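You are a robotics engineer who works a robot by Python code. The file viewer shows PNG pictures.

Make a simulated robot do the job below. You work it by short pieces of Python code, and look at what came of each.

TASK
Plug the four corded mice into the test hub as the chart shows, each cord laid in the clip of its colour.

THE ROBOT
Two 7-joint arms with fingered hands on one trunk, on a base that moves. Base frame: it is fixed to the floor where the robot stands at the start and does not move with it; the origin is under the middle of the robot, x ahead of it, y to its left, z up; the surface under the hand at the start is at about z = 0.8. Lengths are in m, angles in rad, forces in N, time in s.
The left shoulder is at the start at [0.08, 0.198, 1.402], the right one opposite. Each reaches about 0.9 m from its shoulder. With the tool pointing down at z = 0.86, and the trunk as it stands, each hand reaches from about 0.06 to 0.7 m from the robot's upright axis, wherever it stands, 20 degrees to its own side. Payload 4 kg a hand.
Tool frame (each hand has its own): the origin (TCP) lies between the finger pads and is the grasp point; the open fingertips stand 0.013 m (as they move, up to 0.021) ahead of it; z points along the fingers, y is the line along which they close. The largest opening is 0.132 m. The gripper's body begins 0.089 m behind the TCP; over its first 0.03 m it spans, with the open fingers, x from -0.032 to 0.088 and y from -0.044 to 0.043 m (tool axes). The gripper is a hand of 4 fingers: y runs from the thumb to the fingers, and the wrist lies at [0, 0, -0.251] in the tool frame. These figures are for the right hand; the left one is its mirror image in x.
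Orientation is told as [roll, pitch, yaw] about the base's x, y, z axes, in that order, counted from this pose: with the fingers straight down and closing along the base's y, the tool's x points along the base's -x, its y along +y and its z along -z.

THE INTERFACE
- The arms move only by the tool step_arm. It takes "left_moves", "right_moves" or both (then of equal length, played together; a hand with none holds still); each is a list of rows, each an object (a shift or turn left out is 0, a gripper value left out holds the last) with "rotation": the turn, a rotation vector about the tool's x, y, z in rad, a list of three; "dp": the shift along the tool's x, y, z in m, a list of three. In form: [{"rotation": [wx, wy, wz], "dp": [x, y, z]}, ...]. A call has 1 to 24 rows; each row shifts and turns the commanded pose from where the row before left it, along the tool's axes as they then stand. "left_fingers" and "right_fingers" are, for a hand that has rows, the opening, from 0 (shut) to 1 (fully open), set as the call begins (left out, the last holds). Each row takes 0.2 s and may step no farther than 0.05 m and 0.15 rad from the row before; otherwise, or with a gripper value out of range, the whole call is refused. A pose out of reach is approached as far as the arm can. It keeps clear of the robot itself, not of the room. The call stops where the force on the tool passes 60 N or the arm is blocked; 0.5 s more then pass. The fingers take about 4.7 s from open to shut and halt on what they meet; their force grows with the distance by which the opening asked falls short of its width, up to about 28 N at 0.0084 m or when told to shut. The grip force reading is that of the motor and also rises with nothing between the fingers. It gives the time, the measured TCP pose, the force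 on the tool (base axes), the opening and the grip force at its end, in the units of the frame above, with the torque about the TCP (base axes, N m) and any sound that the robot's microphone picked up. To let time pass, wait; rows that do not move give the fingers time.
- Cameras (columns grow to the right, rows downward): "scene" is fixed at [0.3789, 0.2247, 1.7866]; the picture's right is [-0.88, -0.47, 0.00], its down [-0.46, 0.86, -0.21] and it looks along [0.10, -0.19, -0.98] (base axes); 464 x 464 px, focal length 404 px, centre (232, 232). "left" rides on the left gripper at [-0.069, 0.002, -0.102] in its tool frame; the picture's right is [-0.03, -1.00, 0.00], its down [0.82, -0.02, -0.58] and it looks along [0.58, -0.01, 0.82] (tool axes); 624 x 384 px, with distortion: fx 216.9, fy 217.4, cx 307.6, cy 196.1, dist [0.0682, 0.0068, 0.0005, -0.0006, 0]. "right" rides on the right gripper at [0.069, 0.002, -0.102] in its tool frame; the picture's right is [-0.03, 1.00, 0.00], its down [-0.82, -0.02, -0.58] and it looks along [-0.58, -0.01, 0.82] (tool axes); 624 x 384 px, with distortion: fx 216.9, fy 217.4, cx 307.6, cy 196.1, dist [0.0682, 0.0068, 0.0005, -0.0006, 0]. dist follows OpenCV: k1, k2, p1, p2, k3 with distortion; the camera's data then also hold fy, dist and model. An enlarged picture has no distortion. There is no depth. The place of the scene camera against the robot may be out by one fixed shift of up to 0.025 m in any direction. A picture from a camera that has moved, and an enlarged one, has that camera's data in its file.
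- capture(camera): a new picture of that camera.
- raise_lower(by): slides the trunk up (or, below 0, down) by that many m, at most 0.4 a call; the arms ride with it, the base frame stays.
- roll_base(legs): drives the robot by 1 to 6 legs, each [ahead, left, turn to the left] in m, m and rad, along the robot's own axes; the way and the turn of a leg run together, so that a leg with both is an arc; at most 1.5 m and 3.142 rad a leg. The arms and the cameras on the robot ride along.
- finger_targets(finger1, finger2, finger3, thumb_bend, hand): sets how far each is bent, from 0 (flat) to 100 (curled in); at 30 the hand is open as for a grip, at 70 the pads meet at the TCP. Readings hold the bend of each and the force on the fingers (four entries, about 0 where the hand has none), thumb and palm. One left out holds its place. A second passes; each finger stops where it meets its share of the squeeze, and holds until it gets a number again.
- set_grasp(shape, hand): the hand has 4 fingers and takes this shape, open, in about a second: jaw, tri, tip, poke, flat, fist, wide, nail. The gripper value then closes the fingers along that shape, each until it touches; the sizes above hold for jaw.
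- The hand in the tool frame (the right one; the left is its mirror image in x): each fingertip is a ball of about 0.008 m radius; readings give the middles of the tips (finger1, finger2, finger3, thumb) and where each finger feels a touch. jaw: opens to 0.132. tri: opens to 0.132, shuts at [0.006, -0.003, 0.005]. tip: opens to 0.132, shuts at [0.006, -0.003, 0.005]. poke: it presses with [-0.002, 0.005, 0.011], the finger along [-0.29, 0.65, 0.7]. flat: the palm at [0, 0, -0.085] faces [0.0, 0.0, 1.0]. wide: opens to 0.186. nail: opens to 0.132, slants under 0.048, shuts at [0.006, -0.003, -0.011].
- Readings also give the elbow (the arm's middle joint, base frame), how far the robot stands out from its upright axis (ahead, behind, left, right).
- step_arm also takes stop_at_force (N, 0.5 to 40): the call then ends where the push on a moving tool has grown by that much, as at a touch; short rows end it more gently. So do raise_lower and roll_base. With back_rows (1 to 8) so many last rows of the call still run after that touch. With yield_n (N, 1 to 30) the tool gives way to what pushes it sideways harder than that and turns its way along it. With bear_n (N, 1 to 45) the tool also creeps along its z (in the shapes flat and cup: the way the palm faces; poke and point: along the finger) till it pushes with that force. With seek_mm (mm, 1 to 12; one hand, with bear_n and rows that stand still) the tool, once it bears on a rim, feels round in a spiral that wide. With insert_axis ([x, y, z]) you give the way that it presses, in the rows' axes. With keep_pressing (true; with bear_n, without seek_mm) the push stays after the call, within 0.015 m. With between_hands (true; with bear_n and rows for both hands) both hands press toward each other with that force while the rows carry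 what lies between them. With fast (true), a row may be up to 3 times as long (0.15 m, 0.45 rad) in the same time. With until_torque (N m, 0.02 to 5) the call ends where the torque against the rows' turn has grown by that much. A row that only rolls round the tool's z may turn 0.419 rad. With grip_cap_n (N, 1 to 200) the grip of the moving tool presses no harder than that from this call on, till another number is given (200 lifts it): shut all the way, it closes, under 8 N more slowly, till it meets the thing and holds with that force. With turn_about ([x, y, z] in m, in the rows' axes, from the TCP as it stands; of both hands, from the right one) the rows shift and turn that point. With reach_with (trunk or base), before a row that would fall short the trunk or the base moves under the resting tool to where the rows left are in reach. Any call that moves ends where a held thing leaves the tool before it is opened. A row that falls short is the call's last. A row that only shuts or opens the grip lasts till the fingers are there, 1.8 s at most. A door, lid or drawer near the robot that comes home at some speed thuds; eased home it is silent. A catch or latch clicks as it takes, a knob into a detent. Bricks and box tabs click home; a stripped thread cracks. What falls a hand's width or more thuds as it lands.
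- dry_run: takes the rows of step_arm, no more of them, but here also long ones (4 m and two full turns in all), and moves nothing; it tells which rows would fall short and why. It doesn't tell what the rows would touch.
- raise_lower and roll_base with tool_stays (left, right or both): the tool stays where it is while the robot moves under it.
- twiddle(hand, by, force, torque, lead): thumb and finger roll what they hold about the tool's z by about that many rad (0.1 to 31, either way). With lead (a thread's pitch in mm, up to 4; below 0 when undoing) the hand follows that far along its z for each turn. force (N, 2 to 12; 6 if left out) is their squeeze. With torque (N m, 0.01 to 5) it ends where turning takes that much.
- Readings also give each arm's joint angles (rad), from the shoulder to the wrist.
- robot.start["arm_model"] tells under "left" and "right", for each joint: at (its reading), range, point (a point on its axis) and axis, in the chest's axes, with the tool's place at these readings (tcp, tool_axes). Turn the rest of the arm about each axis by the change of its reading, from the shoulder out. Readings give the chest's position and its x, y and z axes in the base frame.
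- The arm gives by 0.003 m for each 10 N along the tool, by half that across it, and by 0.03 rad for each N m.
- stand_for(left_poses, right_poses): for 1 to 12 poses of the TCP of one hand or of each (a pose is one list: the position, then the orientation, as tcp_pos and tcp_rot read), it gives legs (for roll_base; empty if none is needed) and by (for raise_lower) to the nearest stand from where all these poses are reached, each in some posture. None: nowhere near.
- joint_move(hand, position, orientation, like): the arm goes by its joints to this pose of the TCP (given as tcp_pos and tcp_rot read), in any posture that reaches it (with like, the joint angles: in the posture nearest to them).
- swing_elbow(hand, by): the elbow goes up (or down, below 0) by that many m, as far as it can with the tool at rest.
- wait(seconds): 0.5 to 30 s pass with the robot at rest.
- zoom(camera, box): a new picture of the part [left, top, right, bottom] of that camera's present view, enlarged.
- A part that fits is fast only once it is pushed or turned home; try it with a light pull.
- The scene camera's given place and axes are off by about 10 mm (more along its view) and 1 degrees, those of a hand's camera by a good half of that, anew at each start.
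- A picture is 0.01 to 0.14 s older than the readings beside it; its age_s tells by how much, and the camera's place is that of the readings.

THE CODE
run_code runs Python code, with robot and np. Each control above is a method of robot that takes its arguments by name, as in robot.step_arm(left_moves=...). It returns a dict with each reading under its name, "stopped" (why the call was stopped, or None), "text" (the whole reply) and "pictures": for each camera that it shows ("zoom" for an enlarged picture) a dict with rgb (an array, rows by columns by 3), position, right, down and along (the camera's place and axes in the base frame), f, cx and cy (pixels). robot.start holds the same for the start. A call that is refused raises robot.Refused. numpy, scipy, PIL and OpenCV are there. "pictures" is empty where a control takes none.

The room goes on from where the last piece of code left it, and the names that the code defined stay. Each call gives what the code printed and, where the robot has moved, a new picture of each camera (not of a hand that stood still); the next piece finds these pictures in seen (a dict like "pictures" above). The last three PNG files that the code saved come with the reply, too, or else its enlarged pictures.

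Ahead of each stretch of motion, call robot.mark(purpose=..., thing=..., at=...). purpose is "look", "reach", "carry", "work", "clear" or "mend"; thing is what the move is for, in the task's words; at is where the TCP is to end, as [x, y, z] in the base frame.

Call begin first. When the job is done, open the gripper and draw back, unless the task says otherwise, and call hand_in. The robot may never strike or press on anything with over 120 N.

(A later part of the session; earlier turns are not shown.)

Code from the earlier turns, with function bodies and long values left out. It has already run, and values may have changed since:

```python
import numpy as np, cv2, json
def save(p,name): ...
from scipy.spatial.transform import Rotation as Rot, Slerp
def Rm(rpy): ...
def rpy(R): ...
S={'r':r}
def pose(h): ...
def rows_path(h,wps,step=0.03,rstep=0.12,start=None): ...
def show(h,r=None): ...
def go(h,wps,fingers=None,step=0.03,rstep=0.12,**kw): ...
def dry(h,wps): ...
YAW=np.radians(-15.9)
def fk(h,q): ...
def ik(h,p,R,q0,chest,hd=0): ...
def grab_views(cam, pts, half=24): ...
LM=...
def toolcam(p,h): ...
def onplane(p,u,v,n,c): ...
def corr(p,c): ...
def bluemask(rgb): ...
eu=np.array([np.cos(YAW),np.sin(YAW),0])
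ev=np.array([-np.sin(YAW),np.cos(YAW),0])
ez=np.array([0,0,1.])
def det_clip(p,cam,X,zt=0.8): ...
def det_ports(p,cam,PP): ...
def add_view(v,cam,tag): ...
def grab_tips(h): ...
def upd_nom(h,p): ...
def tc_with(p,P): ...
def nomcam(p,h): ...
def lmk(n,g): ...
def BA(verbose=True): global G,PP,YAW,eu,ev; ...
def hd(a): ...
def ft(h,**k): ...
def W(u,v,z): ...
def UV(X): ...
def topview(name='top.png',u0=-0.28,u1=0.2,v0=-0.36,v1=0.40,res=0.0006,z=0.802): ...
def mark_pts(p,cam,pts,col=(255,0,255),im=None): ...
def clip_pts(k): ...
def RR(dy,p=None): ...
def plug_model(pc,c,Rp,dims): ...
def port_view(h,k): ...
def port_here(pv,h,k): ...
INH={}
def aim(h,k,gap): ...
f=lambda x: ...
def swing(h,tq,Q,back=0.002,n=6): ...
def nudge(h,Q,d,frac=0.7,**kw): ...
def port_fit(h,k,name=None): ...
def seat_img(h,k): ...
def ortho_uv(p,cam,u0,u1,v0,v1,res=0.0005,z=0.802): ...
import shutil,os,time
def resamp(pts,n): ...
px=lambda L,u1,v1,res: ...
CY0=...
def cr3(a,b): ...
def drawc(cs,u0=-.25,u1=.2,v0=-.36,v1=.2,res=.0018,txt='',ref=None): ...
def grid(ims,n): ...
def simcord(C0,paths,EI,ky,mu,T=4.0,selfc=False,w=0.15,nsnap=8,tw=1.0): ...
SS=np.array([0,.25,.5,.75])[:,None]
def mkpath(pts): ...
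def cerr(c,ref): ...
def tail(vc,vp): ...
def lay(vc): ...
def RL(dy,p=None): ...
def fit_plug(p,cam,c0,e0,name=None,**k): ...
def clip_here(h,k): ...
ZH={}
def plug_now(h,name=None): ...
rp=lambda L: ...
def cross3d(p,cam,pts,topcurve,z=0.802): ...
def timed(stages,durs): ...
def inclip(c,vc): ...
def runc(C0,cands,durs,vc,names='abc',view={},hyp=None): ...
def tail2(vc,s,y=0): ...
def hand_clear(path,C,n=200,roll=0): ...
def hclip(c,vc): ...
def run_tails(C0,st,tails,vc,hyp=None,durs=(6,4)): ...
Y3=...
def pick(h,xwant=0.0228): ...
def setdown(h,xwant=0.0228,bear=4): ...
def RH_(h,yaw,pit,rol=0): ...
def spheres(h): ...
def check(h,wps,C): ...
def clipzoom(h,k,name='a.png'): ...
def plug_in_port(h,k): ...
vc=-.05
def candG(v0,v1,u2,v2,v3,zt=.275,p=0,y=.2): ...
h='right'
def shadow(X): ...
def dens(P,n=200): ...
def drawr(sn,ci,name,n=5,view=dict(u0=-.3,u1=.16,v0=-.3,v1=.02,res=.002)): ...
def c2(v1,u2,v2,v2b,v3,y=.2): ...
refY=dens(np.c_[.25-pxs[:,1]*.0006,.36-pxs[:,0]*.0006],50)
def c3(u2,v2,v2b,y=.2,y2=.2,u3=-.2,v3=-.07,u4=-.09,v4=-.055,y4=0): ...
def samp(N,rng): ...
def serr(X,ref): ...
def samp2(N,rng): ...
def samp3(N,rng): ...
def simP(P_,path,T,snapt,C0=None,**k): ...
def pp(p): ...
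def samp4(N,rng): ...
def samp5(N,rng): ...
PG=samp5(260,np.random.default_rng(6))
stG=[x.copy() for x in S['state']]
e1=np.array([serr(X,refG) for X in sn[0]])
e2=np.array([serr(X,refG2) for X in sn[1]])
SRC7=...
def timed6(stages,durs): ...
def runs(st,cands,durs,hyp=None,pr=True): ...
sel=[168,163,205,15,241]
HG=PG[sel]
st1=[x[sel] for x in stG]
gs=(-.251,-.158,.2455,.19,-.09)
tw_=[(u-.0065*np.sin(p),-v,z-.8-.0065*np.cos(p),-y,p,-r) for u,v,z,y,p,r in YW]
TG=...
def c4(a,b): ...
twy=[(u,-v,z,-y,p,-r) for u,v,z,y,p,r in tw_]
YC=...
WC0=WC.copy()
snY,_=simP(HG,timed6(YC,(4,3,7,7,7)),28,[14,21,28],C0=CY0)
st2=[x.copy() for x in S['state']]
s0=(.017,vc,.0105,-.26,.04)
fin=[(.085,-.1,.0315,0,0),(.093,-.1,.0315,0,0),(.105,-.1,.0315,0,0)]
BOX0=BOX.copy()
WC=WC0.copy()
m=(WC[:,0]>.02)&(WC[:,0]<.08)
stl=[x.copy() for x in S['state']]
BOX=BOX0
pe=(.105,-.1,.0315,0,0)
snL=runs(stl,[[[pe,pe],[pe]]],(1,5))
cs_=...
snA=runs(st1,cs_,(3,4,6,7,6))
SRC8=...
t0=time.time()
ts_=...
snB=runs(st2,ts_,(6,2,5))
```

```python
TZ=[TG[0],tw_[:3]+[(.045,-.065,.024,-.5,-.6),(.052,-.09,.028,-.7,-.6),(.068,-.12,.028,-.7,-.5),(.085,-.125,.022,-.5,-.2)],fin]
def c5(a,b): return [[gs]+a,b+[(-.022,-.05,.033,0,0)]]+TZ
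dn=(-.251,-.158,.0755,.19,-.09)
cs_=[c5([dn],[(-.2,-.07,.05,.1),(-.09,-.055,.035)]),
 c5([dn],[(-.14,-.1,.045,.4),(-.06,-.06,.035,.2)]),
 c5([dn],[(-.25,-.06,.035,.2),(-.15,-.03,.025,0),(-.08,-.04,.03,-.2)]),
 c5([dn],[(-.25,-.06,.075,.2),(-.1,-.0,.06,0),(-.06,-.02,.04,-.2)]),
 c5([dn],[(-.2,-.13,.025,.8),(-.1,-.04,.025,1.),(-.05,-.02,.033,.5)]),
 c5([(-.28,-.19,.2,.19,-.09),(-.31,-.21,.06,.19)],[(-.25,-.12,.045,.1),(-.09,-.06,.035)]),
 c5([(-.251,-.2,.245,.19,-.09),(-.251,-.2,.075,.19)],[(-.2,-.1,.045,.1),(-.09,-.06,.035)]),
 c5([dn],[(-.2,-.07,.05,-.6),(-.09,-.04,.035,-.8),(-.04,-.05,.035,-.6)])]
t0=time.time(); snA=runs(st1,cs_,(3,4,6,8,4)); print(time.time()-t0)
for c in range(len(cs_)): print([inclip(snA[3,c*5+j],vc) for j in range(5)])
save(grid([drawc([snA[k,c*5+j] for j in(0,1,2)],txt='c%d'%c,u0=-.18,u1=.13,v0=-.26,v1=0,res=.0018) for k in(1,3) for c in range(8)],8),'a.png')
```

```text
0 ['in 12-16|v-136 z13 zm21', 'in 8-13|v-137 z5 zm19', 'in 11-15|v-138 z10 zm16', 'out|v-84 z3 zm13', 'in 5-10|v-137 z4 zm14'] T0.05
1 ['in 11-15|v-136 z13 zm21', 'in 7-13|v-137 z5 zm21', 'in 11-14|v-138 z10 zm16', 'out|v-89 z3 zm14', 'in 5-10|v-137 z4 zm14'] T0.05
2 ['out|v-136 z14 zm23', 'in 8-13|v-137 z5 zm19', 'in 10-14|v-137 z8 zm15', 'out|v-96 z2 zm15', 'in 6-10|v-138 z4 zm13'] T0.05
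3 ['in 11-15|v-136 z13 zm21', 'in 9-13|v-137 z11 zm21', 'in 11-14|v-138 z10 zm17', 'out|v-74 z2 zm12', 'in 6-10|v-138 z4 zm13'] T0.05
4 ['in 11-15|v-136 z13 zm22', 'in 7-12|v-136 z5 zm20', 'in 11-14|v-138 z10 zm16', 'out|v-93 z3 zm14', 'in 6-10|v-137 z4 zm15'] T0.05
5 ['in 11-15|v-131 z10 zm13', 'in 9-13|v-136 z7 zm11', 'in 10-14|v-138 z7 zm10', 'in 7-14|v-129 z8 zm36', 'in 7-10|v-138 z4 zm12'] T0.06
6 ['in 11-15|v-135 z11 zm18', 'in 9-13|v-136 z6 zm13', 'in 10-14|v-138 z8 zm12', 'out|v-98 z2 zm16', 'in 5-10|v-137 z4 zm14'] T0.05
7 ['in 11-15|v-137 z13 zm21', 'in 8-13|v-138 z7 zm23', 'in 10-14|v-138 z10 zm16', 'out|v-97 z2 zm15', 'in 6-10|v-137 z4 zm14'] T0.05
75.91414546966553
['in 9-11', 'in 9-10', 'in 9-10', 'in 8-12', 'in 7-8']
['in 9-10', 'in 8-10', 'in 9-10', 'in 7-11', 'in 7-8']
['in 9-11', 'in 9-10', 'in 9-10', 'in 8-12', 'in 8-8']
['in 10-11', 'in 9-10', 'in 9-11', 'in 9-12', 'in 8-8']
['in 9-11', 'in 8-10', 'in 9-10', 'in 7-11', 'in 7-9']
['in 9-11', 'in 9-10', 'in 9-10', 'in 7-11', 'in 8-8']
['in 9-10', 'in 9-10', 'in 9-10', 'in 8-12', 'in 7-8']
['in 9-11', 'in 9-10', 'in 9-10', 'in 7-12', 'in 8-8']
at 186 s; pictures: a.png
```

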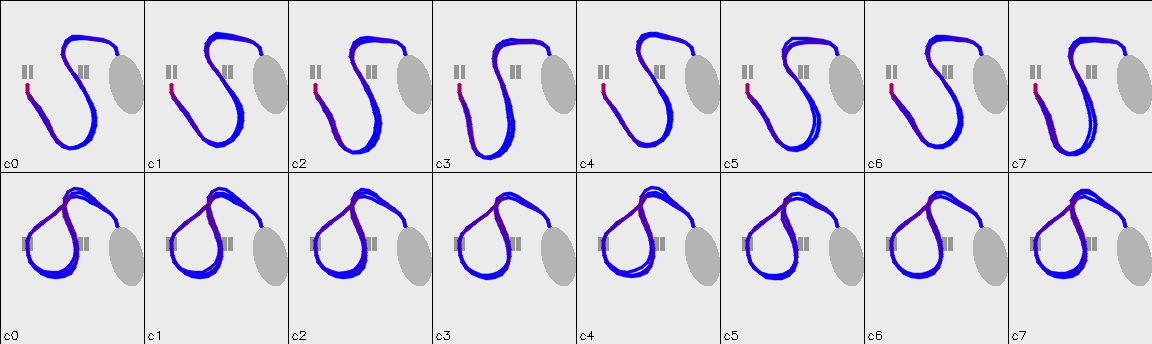

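```python
ap=[(-.25,-.12,.045,.1),(-.09,-.06,.035)]
cs_=[c5([(-.33,-.18,.2,.19,-.09),(-.36,-.19,.06,.19)],ap),
 c5([(-.32,-.2,.21,.19,-.09),(-.32,-.2,.04,.19)],ap),
 c5([(-.32,-.23,.21,.19,-.09),(-.35,-.23,.06,.19)],ap),
 c5([(-.3,-.26,.24,.19,-.09),(-.3,-.26,.07,.19)],ap),
 c5([(-.25,-.28,.245,.19,-.09),(-.25,-.28,.075,.19)],ap),
 c5([(-.24,-.02,.245,.19,-.09),(-.24,-.02,.075,.19)],ap[1:]),
 c5([(-.3,-.22,.23,.19,-.09),(-.3,-.22,.06,.19)],ap)]
t0=time.time(); snA=runs(st1,cs_,(4,4,6,8,4)); print(time.time()-t0)
for c in range(len(cs_)): print([inclip(snA[3,c*5+j],vc) for j in range(5)])
save(grid([drawc([snA[k,c*5+j] for j in range(5)],txt='c%d'%c,u0=-.18,u1=.13,v0=-.28,v1=0,res=.0016) for k in(0,1,4) for c in range(7)],7),'a.png')
for p in [(-.3,-.22,1.04),(-.32,-.2,1.02),(-.3,-.26,1.05)]: dry(h,[(W(*p),RH_(h,.2,0))])
```

```text
0 ['in 11-15|v-164 z4 zm13', 'in 9-12|v-165 z4 zm13', 'in 9-13|v-165 z6 zm15', 'out|v-166 z7 zm14', 'in 8-9|v-161 z3 zm17'] T0.11
1 ['in 11-15|v-164 z4 zm13', 'in 9-13|v-164 z4 zm14', 'in 10-13|v-165 z6 zm16', 'out|v-165 z6 zm15', 'in 8-9|v-161 z3 zm17'] T0.09
2 ['in 11-15|v-165 z4 zm14', 'in 9-12|v-165 z5 zm14', 'in 10-13|v-165 z6 zm16', 'out|v-166 z7 zm15', 'in 8-9|v-161 z3 zm18'] T0.10
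3 ['in 10-14|v-164 z5 zm15', 'in 9-12|v-164 z4 zm16', 'in 10-13|v-165 z7 zm18', 'out|v-166 z7 zm16', 'in 8-9|v-161 z4 zm19'] T0.09
4 ['in 11-16|v-135 z8 zm11', 'in 9-13|v-137 z7 zm11', 'in 10-14|v-138 z8 zm10', 'in 7-14|v-128 z8 zm38', 'in 7-10|v-139 z4 zm11'] T0.05
5 ['in 11-15|v-128 z12 zm18', 'in 9-13|v-132 z9 zm17', 'in 10-14|v-133 z9 zm13', 'out|v-94 z3 zm14', 'in 6-10|v-138 z4 zm12'] T0.06
6 ['in 11-15|v-129 z9 zm12', 'in 10-13|v-134 z8 zm11', 'in 10-13|v-165 z6 zm17', 'out|v-165 z6 zm16', 'in 8-10|v-138 z6 zm10'] T0.08
74.37318921089172
['in 9-11', 'in 8-9', 'in 8-9', 'in 13-15', 'in 7-7']
['in 9-11', 'in 8-9', 'in 8-9', 'out', 'in 7-7']
['in 9-11', 'in 8-9', 'in 8-9', 'in 13-15', 'in 7-7']
['in 9-10', 'in 8-9', 'in 8-9', 'in 13-15', 'in 6-7']
['in 9-10', 'in 8-10', 'in 9-10', 'in 8-11', 'in 8-8']
['in 9-11', 'in 8-10', 'in 9-10', 'in 8-12', 'in 8-8']
['in 9-11', 'in 9-10', 'in 8-9', 'out', 'in 8-8']
every row is in reach
right fingertips at the last pose, as now bent (base frame): [[0.182, -0.104, 1.034], [0.218, -0.112, 1.033], [0.216, -0.139, 1.033], [0.179, -0.144, 1.034]]
every row is in reach
right fingertips at the last pose, as now bent (base frame): [[0.168, -0.079, 1.014], [0.204, -0.087, 1.013], [0.202, -0.114, 1.013], [0.165, -0.119, 1.014]]
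right hand would fall short: row 1 (row 1: joint 2, 6 at its end (1 is at the shoulder); short by 0.074 m and 0.0 rad; no clear posture reaches the last pose from here; it does with the base -0.1 m ahead and 0.0 to the left; with reach_with the robot looks for a place from which the rows are in reach)
right fingertips at the last pose, as now bent (base frame): [[0.171, -0.142, 1.044], [0.207, -0.15, 1.043], [0.205, -0.177, 1.043], [0.169, -0.182, 1.044]]
at 186 s; pictures: scene, a.png
```

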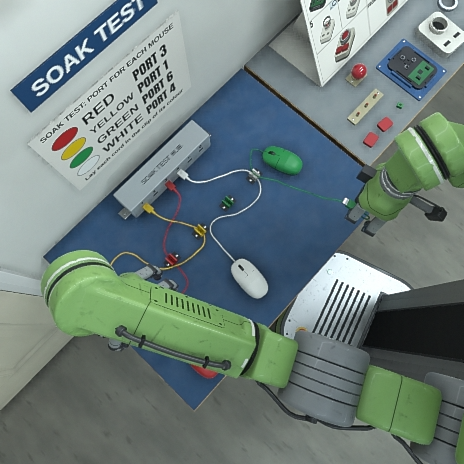

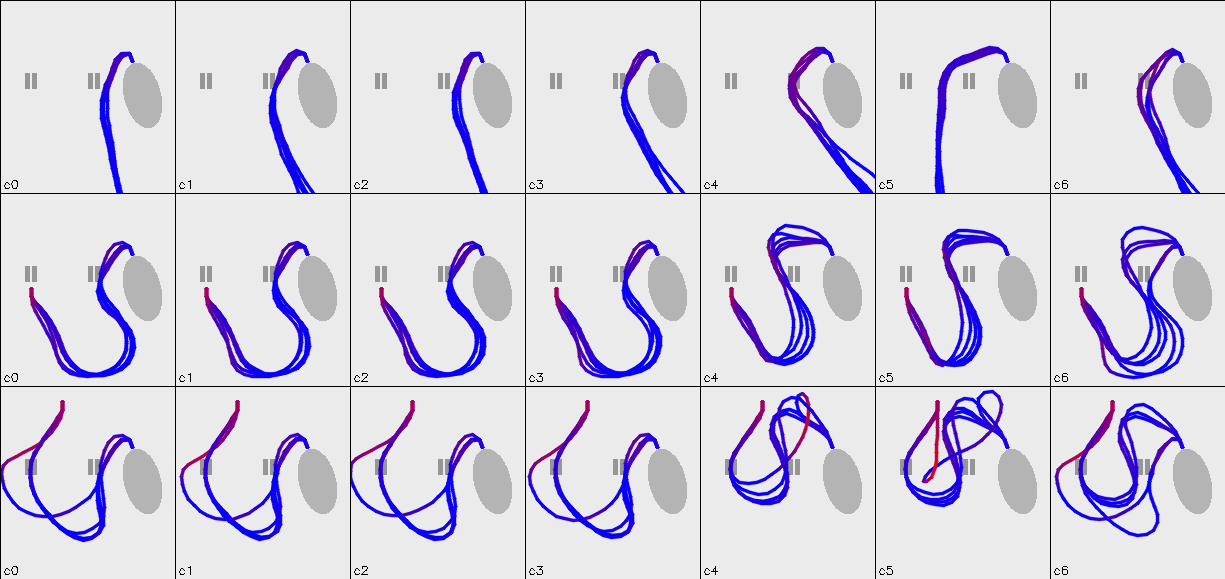

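```python
q0=np.array(S['r']['right_joint angles']); ch=np.array(S['r']['chest position']); q,R=pose(h); tg=W(-.328,-.2,1.015); okk=True
for s in np.linspace(0,1,6):
    qq,e_1,e_2=ik(h,q+(tg-q)*s,RH_(h,.19,0),q0,ch); print(qq.round(2),round(e_1,4),round(e_2,3),(fk(h,qq)[2][3]+ch).round(2),(fk(h,qq)[2][2]+ch).round(2)); okk&=abs(qq-q0).max()<.25 and e_1<.008; q0=qq
wps=[(tg,RH_(h,.19,0),.011)]
t=robot.dry_run(right_moves=rows_path(h,wps))['text']; print(t)
if okk and t.startswith('every row'):
    robot.mark(purpose='carry',thing='green mouse plug and cord',at=W(-.328,-.2,.845).tolist())
    go(h,wps); tvG3=topview('tv.png',-0.35,0.2,-0.4,0.1,0.0006)
```

```text
[-0.58 -1.15  1.42  1.78  1.88  2.82  0.98] 0.0 0.0 [ 0.02 -0.24  1.2 ] [-0.05 -0.28  1.35]
[-0.61 -1.15  1.32  1.88  1.9   2.81  1.02] 0.0 0.0 [ 0.01 -0.25  1.19] [-0.05 -0.29  1.35]
[-0.65 -1.15  1.21  1.98  1.92  2.78  1.08] 0.0 0.0 [-0.   -0.26  1.19] [-0.04 -0.29  1.35]
[-0.69 -1.13  1.09  2.07  1.95  2.75  1.15] 0.0 0.0 [-0.01 -0.28  1.18] [-0.04 -0.29  1.35]
[-0.74 -1.11  0.97  2.16  1.98  2.71  1.24] 0.0 0.0 [-0.02 -0.29  1.18] [-0.03 -0.3   1.35]
[-0.81 -1.09  0.84  2.25  2.02  2.67  1.34] 0.0 0.0 [-0.03 -0.31  1.17] [-0.02 -0.3   1.34]
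every row is in reach
right fingertips at the last pose, as now bent (base frame): [[0.161, -0.077, 1.008], [0.196, -0.085, 1.007], [0.194, -0.111, 1.007], [0.157, -0.116, 1.008]]
t 187.8 stopped None
  tcp_pos [0.1767, -0.0966, 1.0139]
  tcp_rot [-0.003, -0.001, -0.085]
  force [0.4, 0.8, 0.6]
  moment [-0.01, -0.02, -0.04]
  finger_gap 0.026
  grip_force 6.2
  bend [62.0, 65.0, 68.0, 63.0]
  finger forces [0.1, 6.3, 6.2, 0.0, 0.1, 0.0]
  fingertips [[0.0175, 0.0202, 0.0045], [-0.0186, 0.0144, 0.0059], [-0.0176, -0.0116, 0.0067], [0.0176, -0.02, 0.0053]]
  joint angles [-0.815, -1.075, 0.834, 2.248, 1.998, 2.69, 1.33]
  ['right_touch: [-, [-0.0188, 0.0099, 0.0069], [-0.0188, -0.0062, 0.0079], -]', "right joints allow a turn about the tool's z of: [1.745, -4.363]", 'chest position: [0.0017, 0.0001, 1.4211]']
at 188 s; pictures: scene, right, tv.png
```

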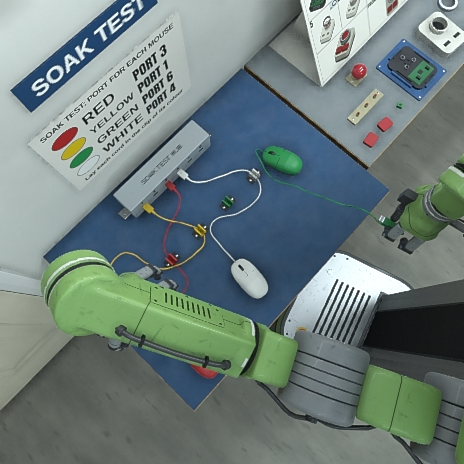

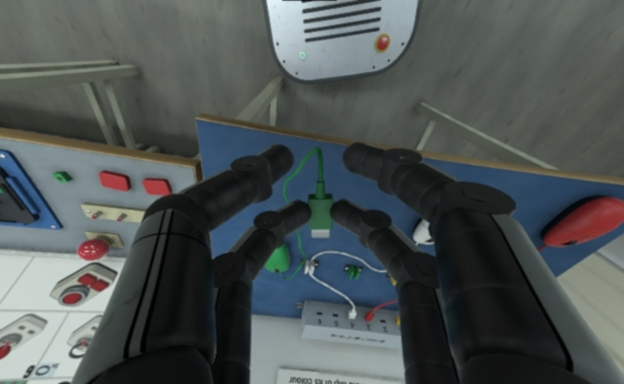

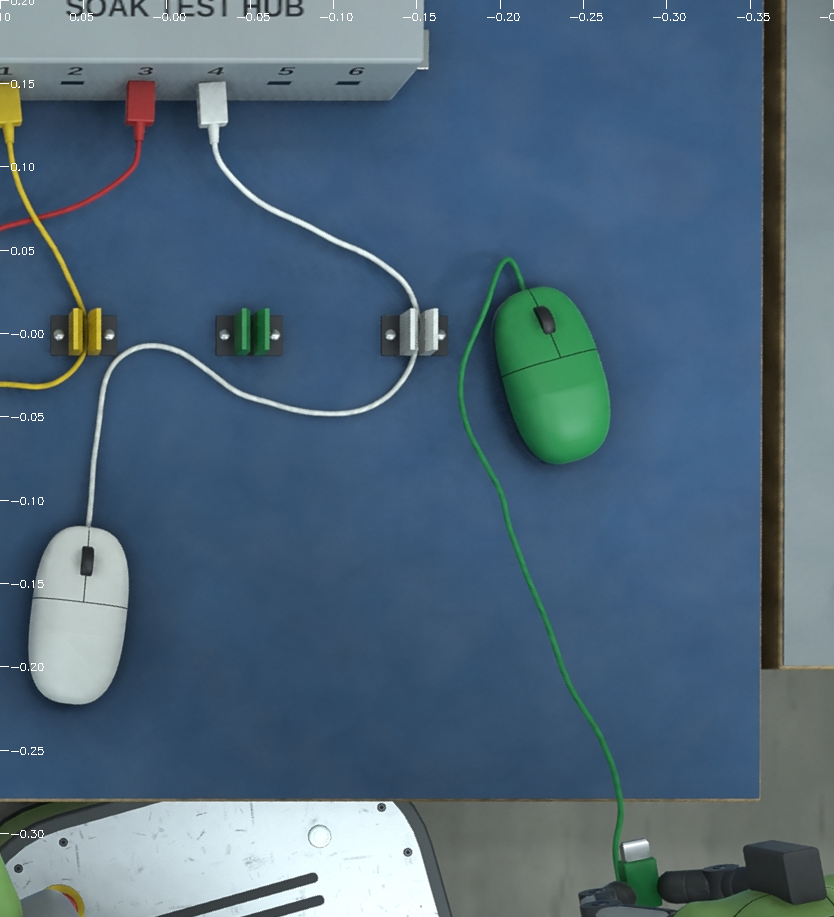

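```python
pxs=np.array([(524,288),(519,270),(509,259),(498,268),(490,295),(477,328),(466,360),(461,395),(466,430),(484,465),(501,498),(510,535),(525,575),(546,625),(560,665),(575,698),(598,732),(614,770),(620,810),(617,850)])
refG3=dens(np.c_[.2-pxs[:,1]*.0006,.1-pxs[:,0]*.0006],60)
q,R=pose(h); print(UV(q+R@(INH[h][0]-INH[h][1][:,0]*.022)))
g3=(-.328,-.197,.2015,.19,-.09); oo=np.argsort(e1+e2)[:100]
sn,Tm=simP(PG[oo],timed6([[gs,g3]],(2.2,)),2.2,[2.2],state=[x[oo] for x in stG]); st3=[x.copy() for x in S['state']]
e3=np.array([serr(X,refG3) for X in sn[0]]); oj=np.argsort(e3+e2[oo]+e1[oo])
for j in oj[:10]: print(oo[j],'%.1f %.1f %.1f'%(e1[oo[j]]*1e3,e2[oo[j]]*1e3,e3[j]*1e3),pp(PG[oo[j]])[:62])
print([(i,round(e3[list(oo).index(i)]*1e3,1)) for i in sel])
jj=list(oj[:6])+[list(oo).index(i) for i in (168,163,205,241)]
sn,Tm=simP(PG[oo[jj]],timed6([[g3,(-.328,-.197,.04,.19,-.09)],ap+[(-.022,-.05,.033)]],(2.6,4)),6.6,[2.6,6.6],state=[x[jj] for x in st3])
save(grid([drawc(list(sn[k]),u0=-.34,u1=.13,v0=-.3,v1=0,res=.001) for k in(0,1)],2),'a.png')
```

```text
[-0.3277 -0.1965  1.001 ]
92 3.8 2.2 1.9 EI 5.6e-05 ky 35.4 mu 0.98 tau 0.74 E0 0e+00 E1 0e+00 tw 1.16 
15 3.6 2.0 2.7 EI 7.2e-05 ky 26.5 mu 0.55 tau 1.44 E0 0e+00 E1 0e+00 tw 0.91 
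228 3.5 2.2 2.8 EI 6.6e-05 ky 26.0 mu 0.54 tau 1.47 E0 0e+00 E1 0e+00 tw 1.03 
86 3.4 3.5 1.9 EI 7.4e-05 ky 30.4 mu 0.78 tau 0.23 E0 0e+00 E1 0e+00 tw 0.99 
36 3.9 3.8 1.4 EI 7.9e-05 ky 34.7 mu 0.70 tau 0.22 E0 0e+00 E1 0e+00 tw 0.60 
62 3.6 4.0 1.7 EI 7.4e-05 ky 30.2 mu 0.83 tau 0.22 E0 0e+00 E1 0e+00 tw 0.86 
158 3.7 2.4 3.8 EI 6.4e-05 ky 21.3 mu 0.78 tau 3.18 E0 0e+00 E1 0e+00 tw 0.93 
45 4.4 4.0 1.6 EI 6.4e-05 ky 31.4 mu 0.81 tau 0.73 E0 0e+00 E1 0e+00 tw 0.61 
165 4.3 2.9 3.2 EI 5.4e-05 ky 27.6 mu 0.58 tau 2.37 E0 0e+00 E1 0e+00 tw 1.01 
206 4.1 4.7 1.5 EI 7.5e-05 ky 29.9 mu 0.89 tau 0.38 E0 0e+00 E1 0e+00 tw 0.60 
[(168, np.float64(3.9)), (163, np.float64(3.7)), (205, np.float64(3.1)), (15, np.float64(2.7)), (241, np.float64(6.8))]
at 188 s; pictures: a.png
```

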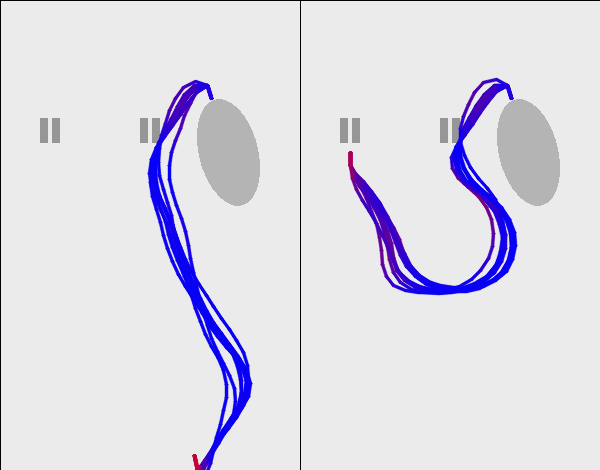

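```python
S['r']=robot.raise_lower(by=-0.165); show(h); print(S['r']['left_tcp_pos'])
tvG4=topview('tv.png',-0.35,0.2,-0.4,0.1,0.0006)
```

```text
t 190.3 stopped None
  tcp_pos [0.1763, -0.0968, 0.8491]
  tcp_rot [-0.005, 0.001, -0.085]
  force [0.0, 0.2, -0.6]
  moment [-0.03, -0.02, -0.01]
  finger_gap 0.026
  grip_force 6.0
  bend [62.0, 65.0, 68.0, 63.0]
  finger forces [0.1, 6.4, 6.2, 0.0, 0.0, 0.0]
  fingertips [[0.0175, 0.0202, 0.0045], [-0.0186, 0.0144, 0.0059], [-0.0176, -0.0116, 0.0067], [0.0176, -0.02, 0.0053]]
  joint angles [-0.812, -1.018, 0.756, 2.281, 1.969, 2.724, 1.293]
  ['right_touch: [-, [-0.0186, 0.0096, 0.0071], [-0.0181, -0.0061, 0.0075], -]', 'chest position: [0.0021, -0.0003, 1.2597]']
[0.5361, 0.2661, 0.9034]
at 190 s; pictures: scene, right, left, tv.png
```

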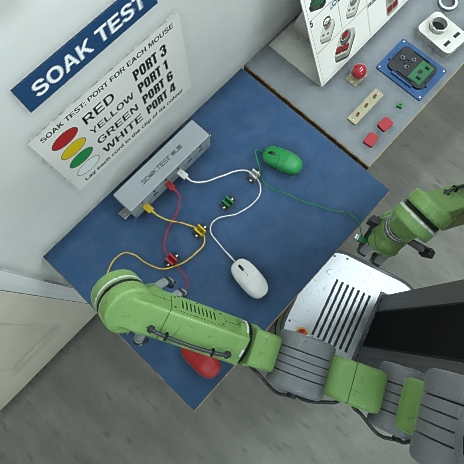

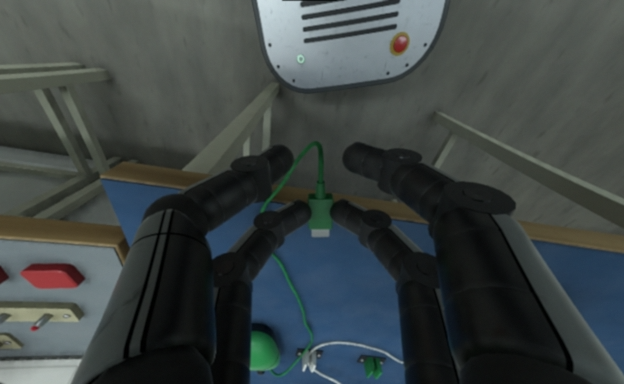

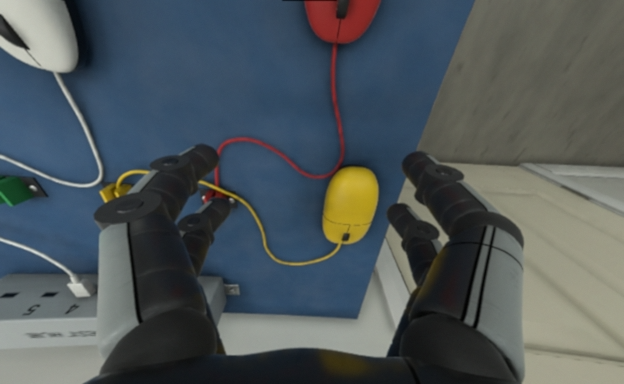

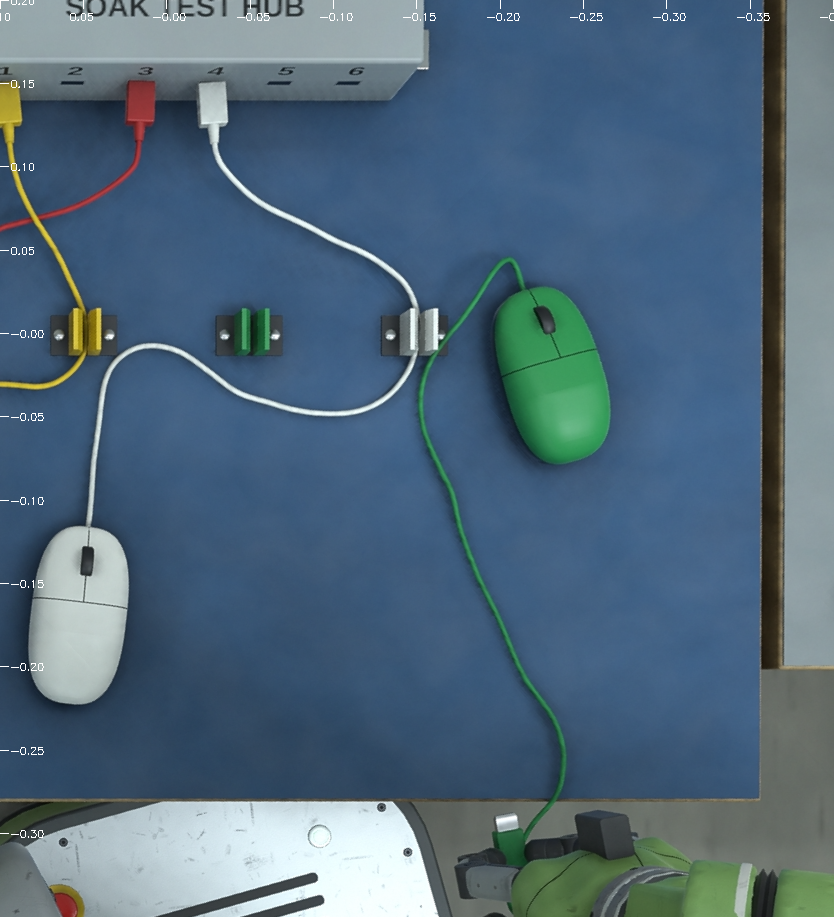

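```python
g4=(-.328,-.197,.037,.19,-.09); sel=[92,15,86,36,205]; HG=PG[sel]; jj=[list(oo).index(i) for i in sel]
_=simP(HG,timed6([[g3,g4]],(2.6,)),2.6,[2.6],state=[x[jj] for x in st3]); st4=[x.copy() for x in S['state']]
def c6(b,T=None): return [[g4]+b+[(-.022,-.05,.033,0,0)]]+(T or TZ)
cs_=[c6(ap),
 c6([(-.28,-.08,.035,.2),(-.18,-.03,.03,0),(-.08,-.035,.03,-.1)]),
 c6([(-.28,-.08,.05,.2),(-.2,.03,.08,0),(-.09,.04,.08,-.2),(-.05,-.02,.045,-.3)]),
 c6([(-.2,-.16,.04,.5),(-.09,-.09,.035,.5)]),
 c6([(-.28,-.08,.03,1.2),(-.2,-.02,.025,.8),(-.08,-.01,.025,.3),(-.04,-.02,.035,0)]),
 c6([(-.3,-.08,.03,.5),(-.28,-.0,.03,.2),(-.22,-.02,.05,-.6),(-.08,-.06,.04,-.3)])]
t0=time.time(); snA=runs(st4,cs_,(4.5,6,8,4)); print(time.time()-t0)
for c in range(len(cs_)): print([inclip(snA[2,c*5+j],vc) for j in range(5)])
def drawall(sn,ks,nc,name='a.png',n=5,view=dict(u0=-.2,u1=.13,v0=-.26,v1=.04,res=.0015)): save(grid([drawc([sn[k,c*n+j] for j in range(n)],txt='c%d'%c,**view) for k in ks for c in range(nc)],nc),name)
drawall(snA,(0,1,2,3),6)
```

```text
0 ['in 13-14|v-165 z9 zm17', 'out|v-166 z7 zm15', 'out|v-166 z9 zm15', 'out|v-158 z22 zm48', 'in 10-13|v-165 z6 zm16'] T0.07
1 ['in 13-14|v-165 z9 zm17', 'out|v-166 z7 zm14', 'out|v-167 z9 zm16', 'out|v-148 z26 zm41', 'in 9-13|v-165 z6 zm16'] T0.07
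2 ['out|v-167 z9 zm16', 'out|v-166 z6 zm14', 'out|v-167 z8 zm17', 'out|v-160 z21 zm38', 'in 9-13|v-165 z6 zm15'] T0.08
3 ['in 12-13|v-165 z10 zm18', 'out|v-166 z7 zm14', 'in 11-14|v-168 z7 zm13', 'in 13-19|v-159 z22 zm39', 'in 10-13|v-164 z6 zm16'] T0.07
4 ['in 13-14|v-165 z9 zm17', 'out|v-165 z7 zm15', 'out|v-166 z9 zm15', 'out|v-147 z28 zm43', 'in 10-13|v-165 z6 zm16'] T0.07
5 ['in 13-14|v-166 z9 zm17', 'out|v-165 z7 zm15', 'out|v-166 z9 zm15', 'out|v-147 z25 zm41', 'in 9-13|v-164 z6 zm16'] T0.07
53.718411922454834
['in 10-12', 'in 13-15', 'out', 'in 12-13', 'in 8-9']
['in 10-12', 'in 13-15', 'out', 'in 13-14', 'in 8-9']
['in 11-14', 'out', 'out', 'out', 'in 8-10']
['in 10-12', 'in 13-15', 'in 11-12', 'in 11-13', 'in 8-9']
['in 10-12', 'in 13-16', 'out', 'in 14-14', 'in 8-9']
['in 10-13', 'in 13-16', 'out', 'in 13-14', 'in 8-9']
at 190 s; pictures: a.png
```

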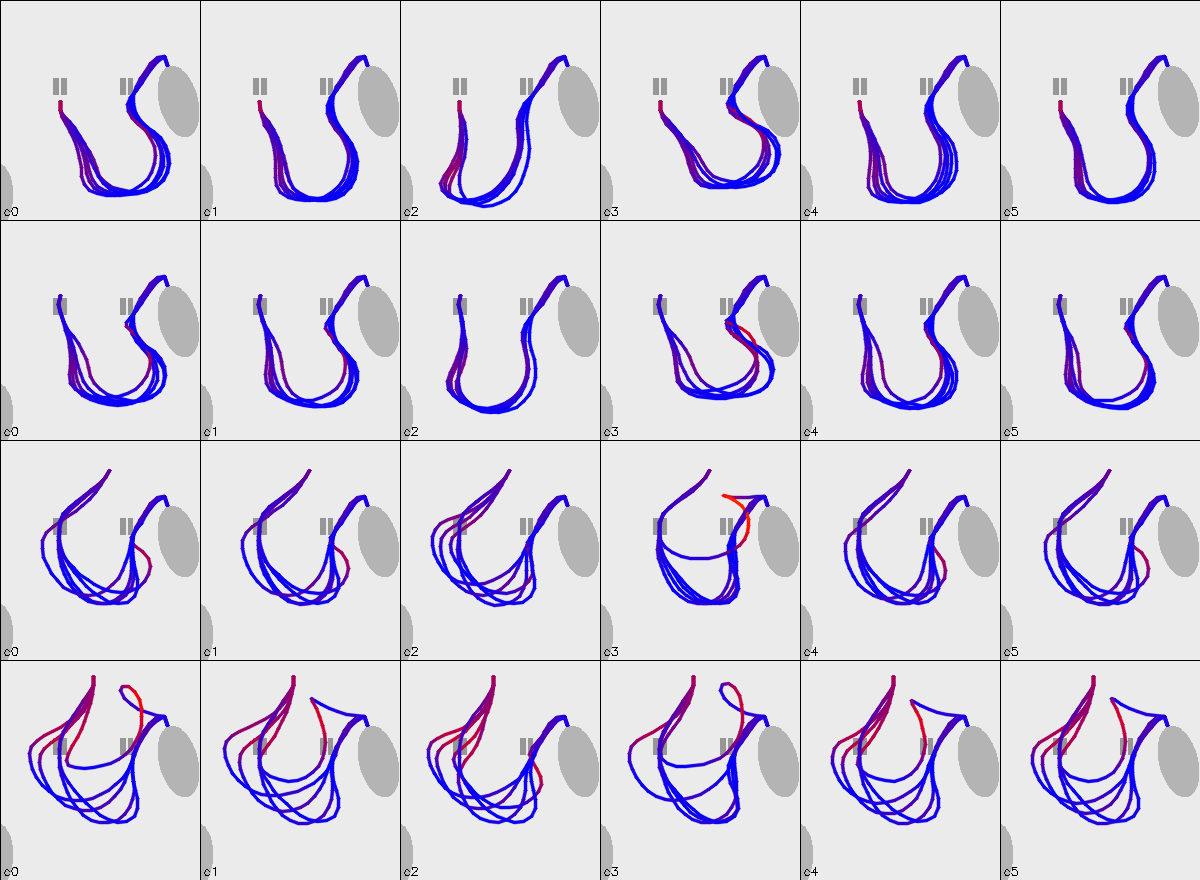

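```python
tg=W(-.022,-.0518,.842); robot.mark(purpose='carry',thing='green cord to the green clip',at=tg.tolist())
wps=[(W(-.305,-.192,.85),RH_(h,.25,0),.013),(W(-.21,-.155,.851),RH_(h,.45,0),.021),(W(-.09,-.087,.847),RH_(h,.42,.015),.02),(W(-.04,-.059,.844),RH_(h,.12,.015),.015),(tg,RH_(h,0,.015),.007)]
t=robot.dry_run(right_moves=rows_path(h,wps))['text']; print(t,len(rows_path(h,wps)))
if t.startswith('every row'):
    go(h,wps); tvG5=topview('tv.png',-0.25,0.2,-0.35,0.1,0.0006); _=plug_now(h,'a.png')
    cc,pz=clip_here(h,'cg'); print(cc,UV(LM['cg'])); save(pz['rgb'],'b.png')
```

```text
every row is in reach
right fingertips at the last pose, as now bent (base frame): [[0.499, -0.015, 0.837], [0.532, -0.03, 0.836], [0.525, -0.056, 0.836], [0.488, -0.054, 0.837]] 21
t 195.1 stopped None
  tcp_pos [0.5109, -0.0408, 0.8413]
  tcp_rot [0.002, 0.013, -0.28]
  force [0.6, -0.2, 0.6]
  moment [0.02, 0.0, 0.0]
  finger_gap 0.026
  grip_force 6.0
  bend [62.0, 65.0, 68.0, 63.0]
  finger forces [0.0, 6.3, 6.3, 0.1, 0.0, 0.1]
  fingertips [[0.0175, 0.0202, 0.0045], [-0.0186, 0.0144, 0.0059], [-0.0176, -0.0116, 0.0067], [0.0176, -0.02, 0.0053]]
  joint angles [-0.346, 0.098, 0.724, 1.157, 2.061, 2.632, 1.108]
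  ['right_touch: [-, [-0.0177, 0.0097, 0.009], [-0.0179, -0.0055, 0.0078], -]', "right joints allow a turn about the tool's z of: [2.094, -4.538]", 'chest position: [0.0027, 0.001, 1.2608]']
plug [-0.0001 -0.0518  0.8309] rpy [ 0.0033 -0.0138 -0.0048] tip [ 0.0209 -0.0519  0.8312] in hand [-0.0212  0.0017  0.0103] res 0.19
screw [ 0.0003 -0.0346  0.8017] 43.9
screw [ 0.0004 -0.0651  0.8017] 44.3
[ 0.0003 -0.0498  0.8017] [-0.     -0.0497  0.8   ]
at 195 s; pictures: scene, right, tv.png, a.png, b.png
```

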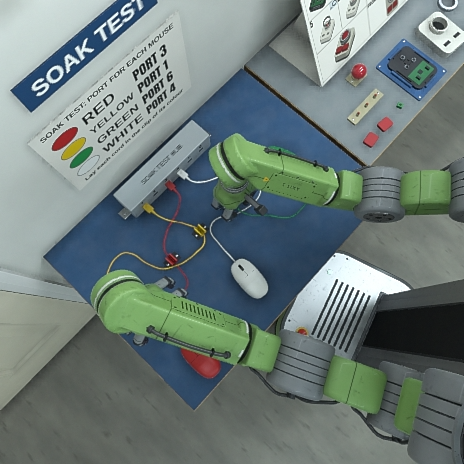

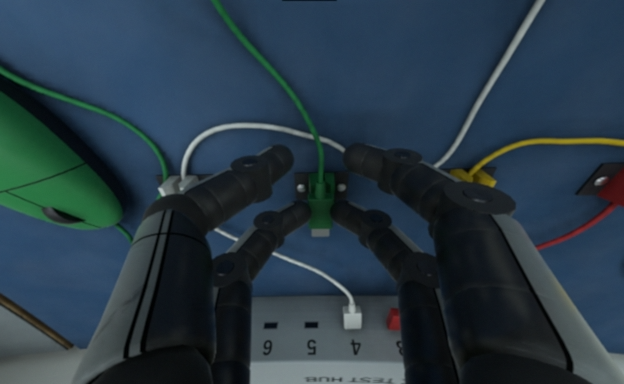

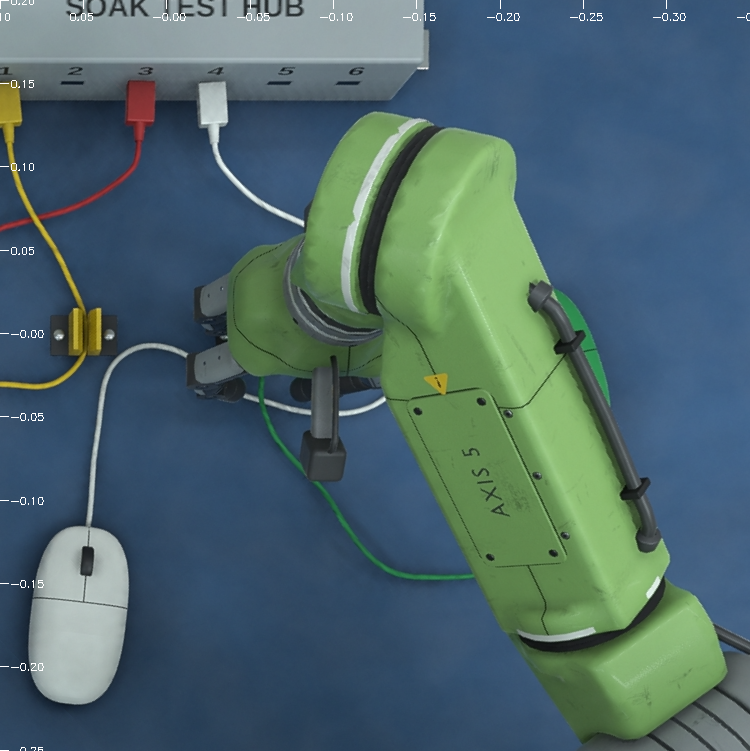

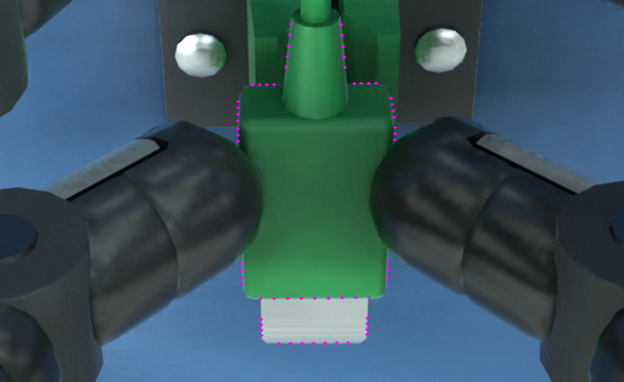

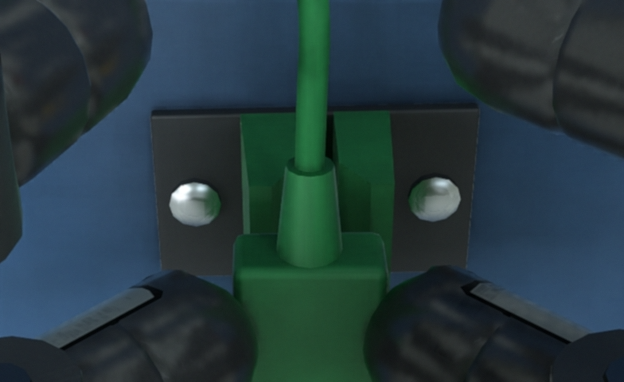

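```python
prG5=seen['right']; q,R=pose(h); t1=q+ev*.002+eu*.0003; t1[2]=.835; t2=t1.copy(); t2[2]=.8245
robot.mark(purpose='work',thing='green plug, seated in the fingers on the green clip',at=[t2[0],t2[1],.828])
go(h,[(t1,None,.003),(t2,None,.002)],stop_at_force=11)
ZH[h]=S['r']['right_tcp_pos'][2]-.822; INH[h]=(np.array([-.0215,.0017,ZH[h]]),INH[h][1]); _=plug_now(h); _=plug_now(h,'a.png')
```

```text
t 197.2 stopped None
  tcp_pos [0.5127, -0.0364, 0.8304]
  tcp_rot [0.007, 0.003, -0.278]
  force [-1.4, 0.4, 9.3]
  moment [-0.01, -0.19, 0.02]
  finger_gap 0.026
  grip_force 8.6
  bend [62.0, 66.0, 67.0, 63.0]
  finger forces [0.0, 8.9, 9.3, 0.1, 0.0, 0.1]
  fingertips [[0.0175, 0.0202, 0.0045], [-0.0186, 0.0144, 0.0059], [-0.0176, -0.0116, 0.0067], [0.0176, -0.02, 0.0053]]
  joint angles [-0.353, 0.122, 0.656, 1.183, 2.112, 2.567, 1.168]
  ['right_touch: [-, [-0.0179, 0.0087, 0.0049], [-0.0183, -0.0067, 0.0065], -]', "right joints allow a turn about the tool's z of: [1.92, -4.538]", 'chest position: [0.0013, 0.0011, 1.2604]']
plug [ 0.0009 -0.0479  0.8232] rpy [-0.0053 -0.0097 -0.0046] tip [ 0.0219 -0.048   0.8234] in hand [-0.0219  0.0013  0.0084] res 0.19
plug [ 0.0009 -0.048   0.8232] rpy [-0.0016 -0.0094 -0.0019] tip [ 0.0219 -0.048   0.8234] in hand [-0.0219  0.0013  0.0084] res 0.2
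at 197 s; pictures: scene, right, a.png
```

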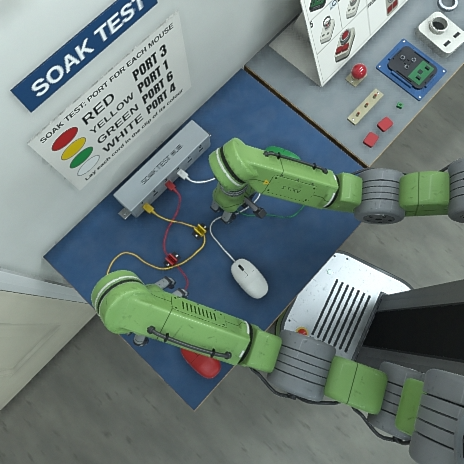

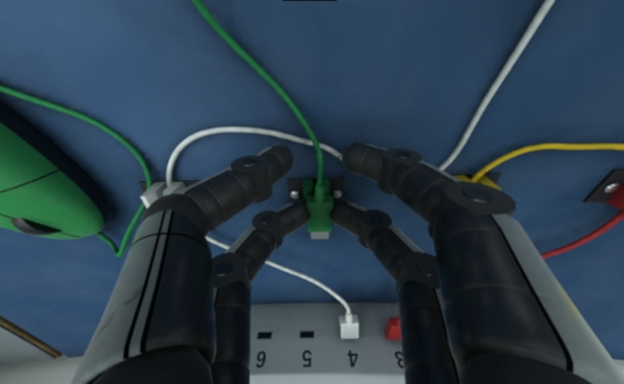

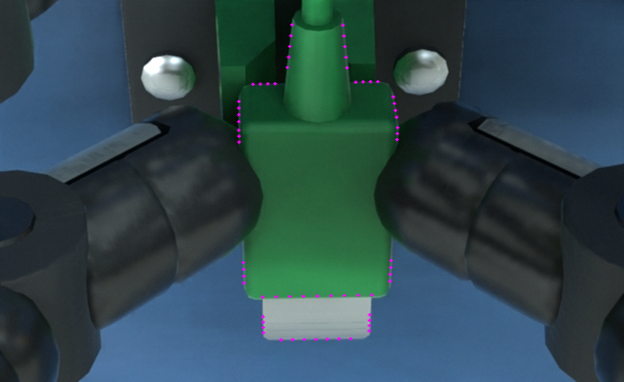

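```python
q,R=pose(h); go(h,[(q-ev*.0015-ez*.0035,None,.0013)],stop_at_force=6)
ZH[h]=S['r']['right_tcp_pos'][2]-.822; _=plug_now(h); _=plug_now(h,'a.png')
zz=ZH[h]; sv=INH[h]; ZH[h]=None; _=plug_now(h); ZH[h]=zz; INH[h]=sv
```

```text
t 198.1 stopped None
  tcp_pos [0.5114, -0.0381, 0.8296]
  tcp_rot [0.006, 0.001, -0.278]
  force [-0.3, 1.1, 11.9]
  moment [-0.08, -0.2, 0.0]
  finger_gap 0.026
  grip_force 10.2
  bend [62.0, 66.0, 68.0, 63.0]
  finger forces [0.0, 9.7, 10.7, 0.0, 0.1, 0.0]
  fingertips [[0.0175, 0.0202, 0.0045], [-0.0186, 0.0144, 0.0059], [-0.0181, -0.0108, 0.0046], [0.0176, -0.02, 0.0053]]
  joint angles [-0.351, 0.12, 0.648, 1.19, 2.122, 2.555, 1.175]
  ['right_touch: [-, [-0.0173, 0.0102, 0.0062], [-0.018, -0.0055, 0.0065], -]', "right joints allow a turn about the tool's z of: [1.92, -4.538]", 'chest position: [0.0013, 0.0011, 1.2604]']
plug [-0.0009 -0.0473  0.8211] rpy [ 0.0767 -0.0616  0.0036] tip [ 0.0201 -0.0472  0.8224] in hand [-0.0207  0.0021  0.0076] res 0.19
plug [-0.0023 -0.0467  0.8212] rpy [ 0.2248 -0.2119 -0.0292] tip [ 0.0182 -0.0473  0.8256] in hand [-0.0192  0.0027  0.0076] res 0.2
plug [-0.0012 -0.0466  0.8193] rpy [ 0.2152 -0.3409 -0.039 ] tip [ 0.0186 -0.0474  0.8263] in hand [-0.0203  0.0028  0.0095] res 0.18
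at 198 s; pictures: scene, a.png
```

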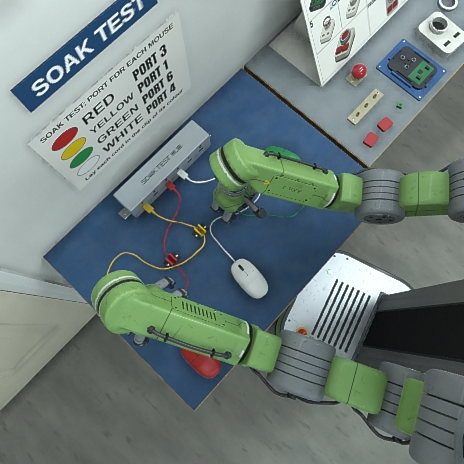

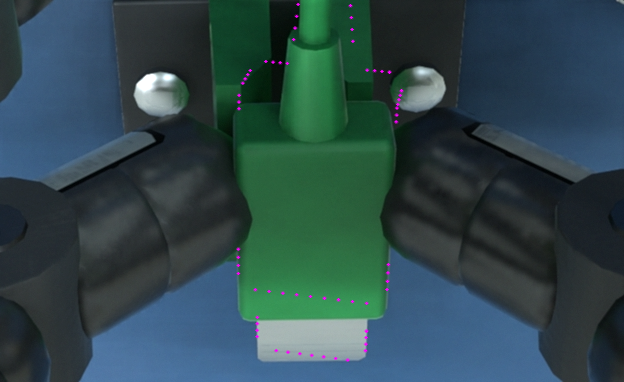

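```python
q,R=pose(h); go(h,[(q-ev*.0005-ez*.0026,None,.0014)],stop_at_force=6)
q,R=pose(h); ZH[h]=q[2]-.822; INH[h]=(np.array([-.0219,.0015,ZH[h]]),R.T@Rot.from_euler('z',YAW).as_matrix()); _=plug_now(h,'a.png')
```

```text
t 198.8 stopped None
  tcp_pos [0.5132, -0.0384, 0.8278]
  tcp_rot [0.006, -0.001, -0.278]
  force [-0.6, 0.7, 14.5]
  moment [-0.04, -0.24, 0.01]
  finger_gap 0.026
  grip_force 11.1
  bend [62.0, 65.0, 69.0, 63.0]
  finger forces [0.0, 10.2, 13.1, 0.1, 0.0, 0.1]
  fingertips [[0.0175, 0.0202, 0.0045], [-0.0184, 0.016, 0.0057], [-0.0181, -0.0108, 0.0046], [0.0176, -0.02, 0.0053]]
  joint angles [-0.349, 0.12, 0.641, 1.194, 2.128, 2.545, 1.18]
  ['right_touch: [-, [-0.0183, 0.0112, 0.0066], [-0.0177, -0.0064, 0.0059], -]', "right joints allow a turn about the tool's z of: [1.92, -4.538]", 'chest position: [0.0012, 0.0003, 1.26]']
plug [ 0.003  -0.0475  0.8216] rpy [-0.0113 -0.0293 -0.0107] tip [ 0.024  -0.0478  0.8222] in hand [-0.0226  0.0026  0.0058] res 0.23
at 199 s; pictures: scene, a.png
```

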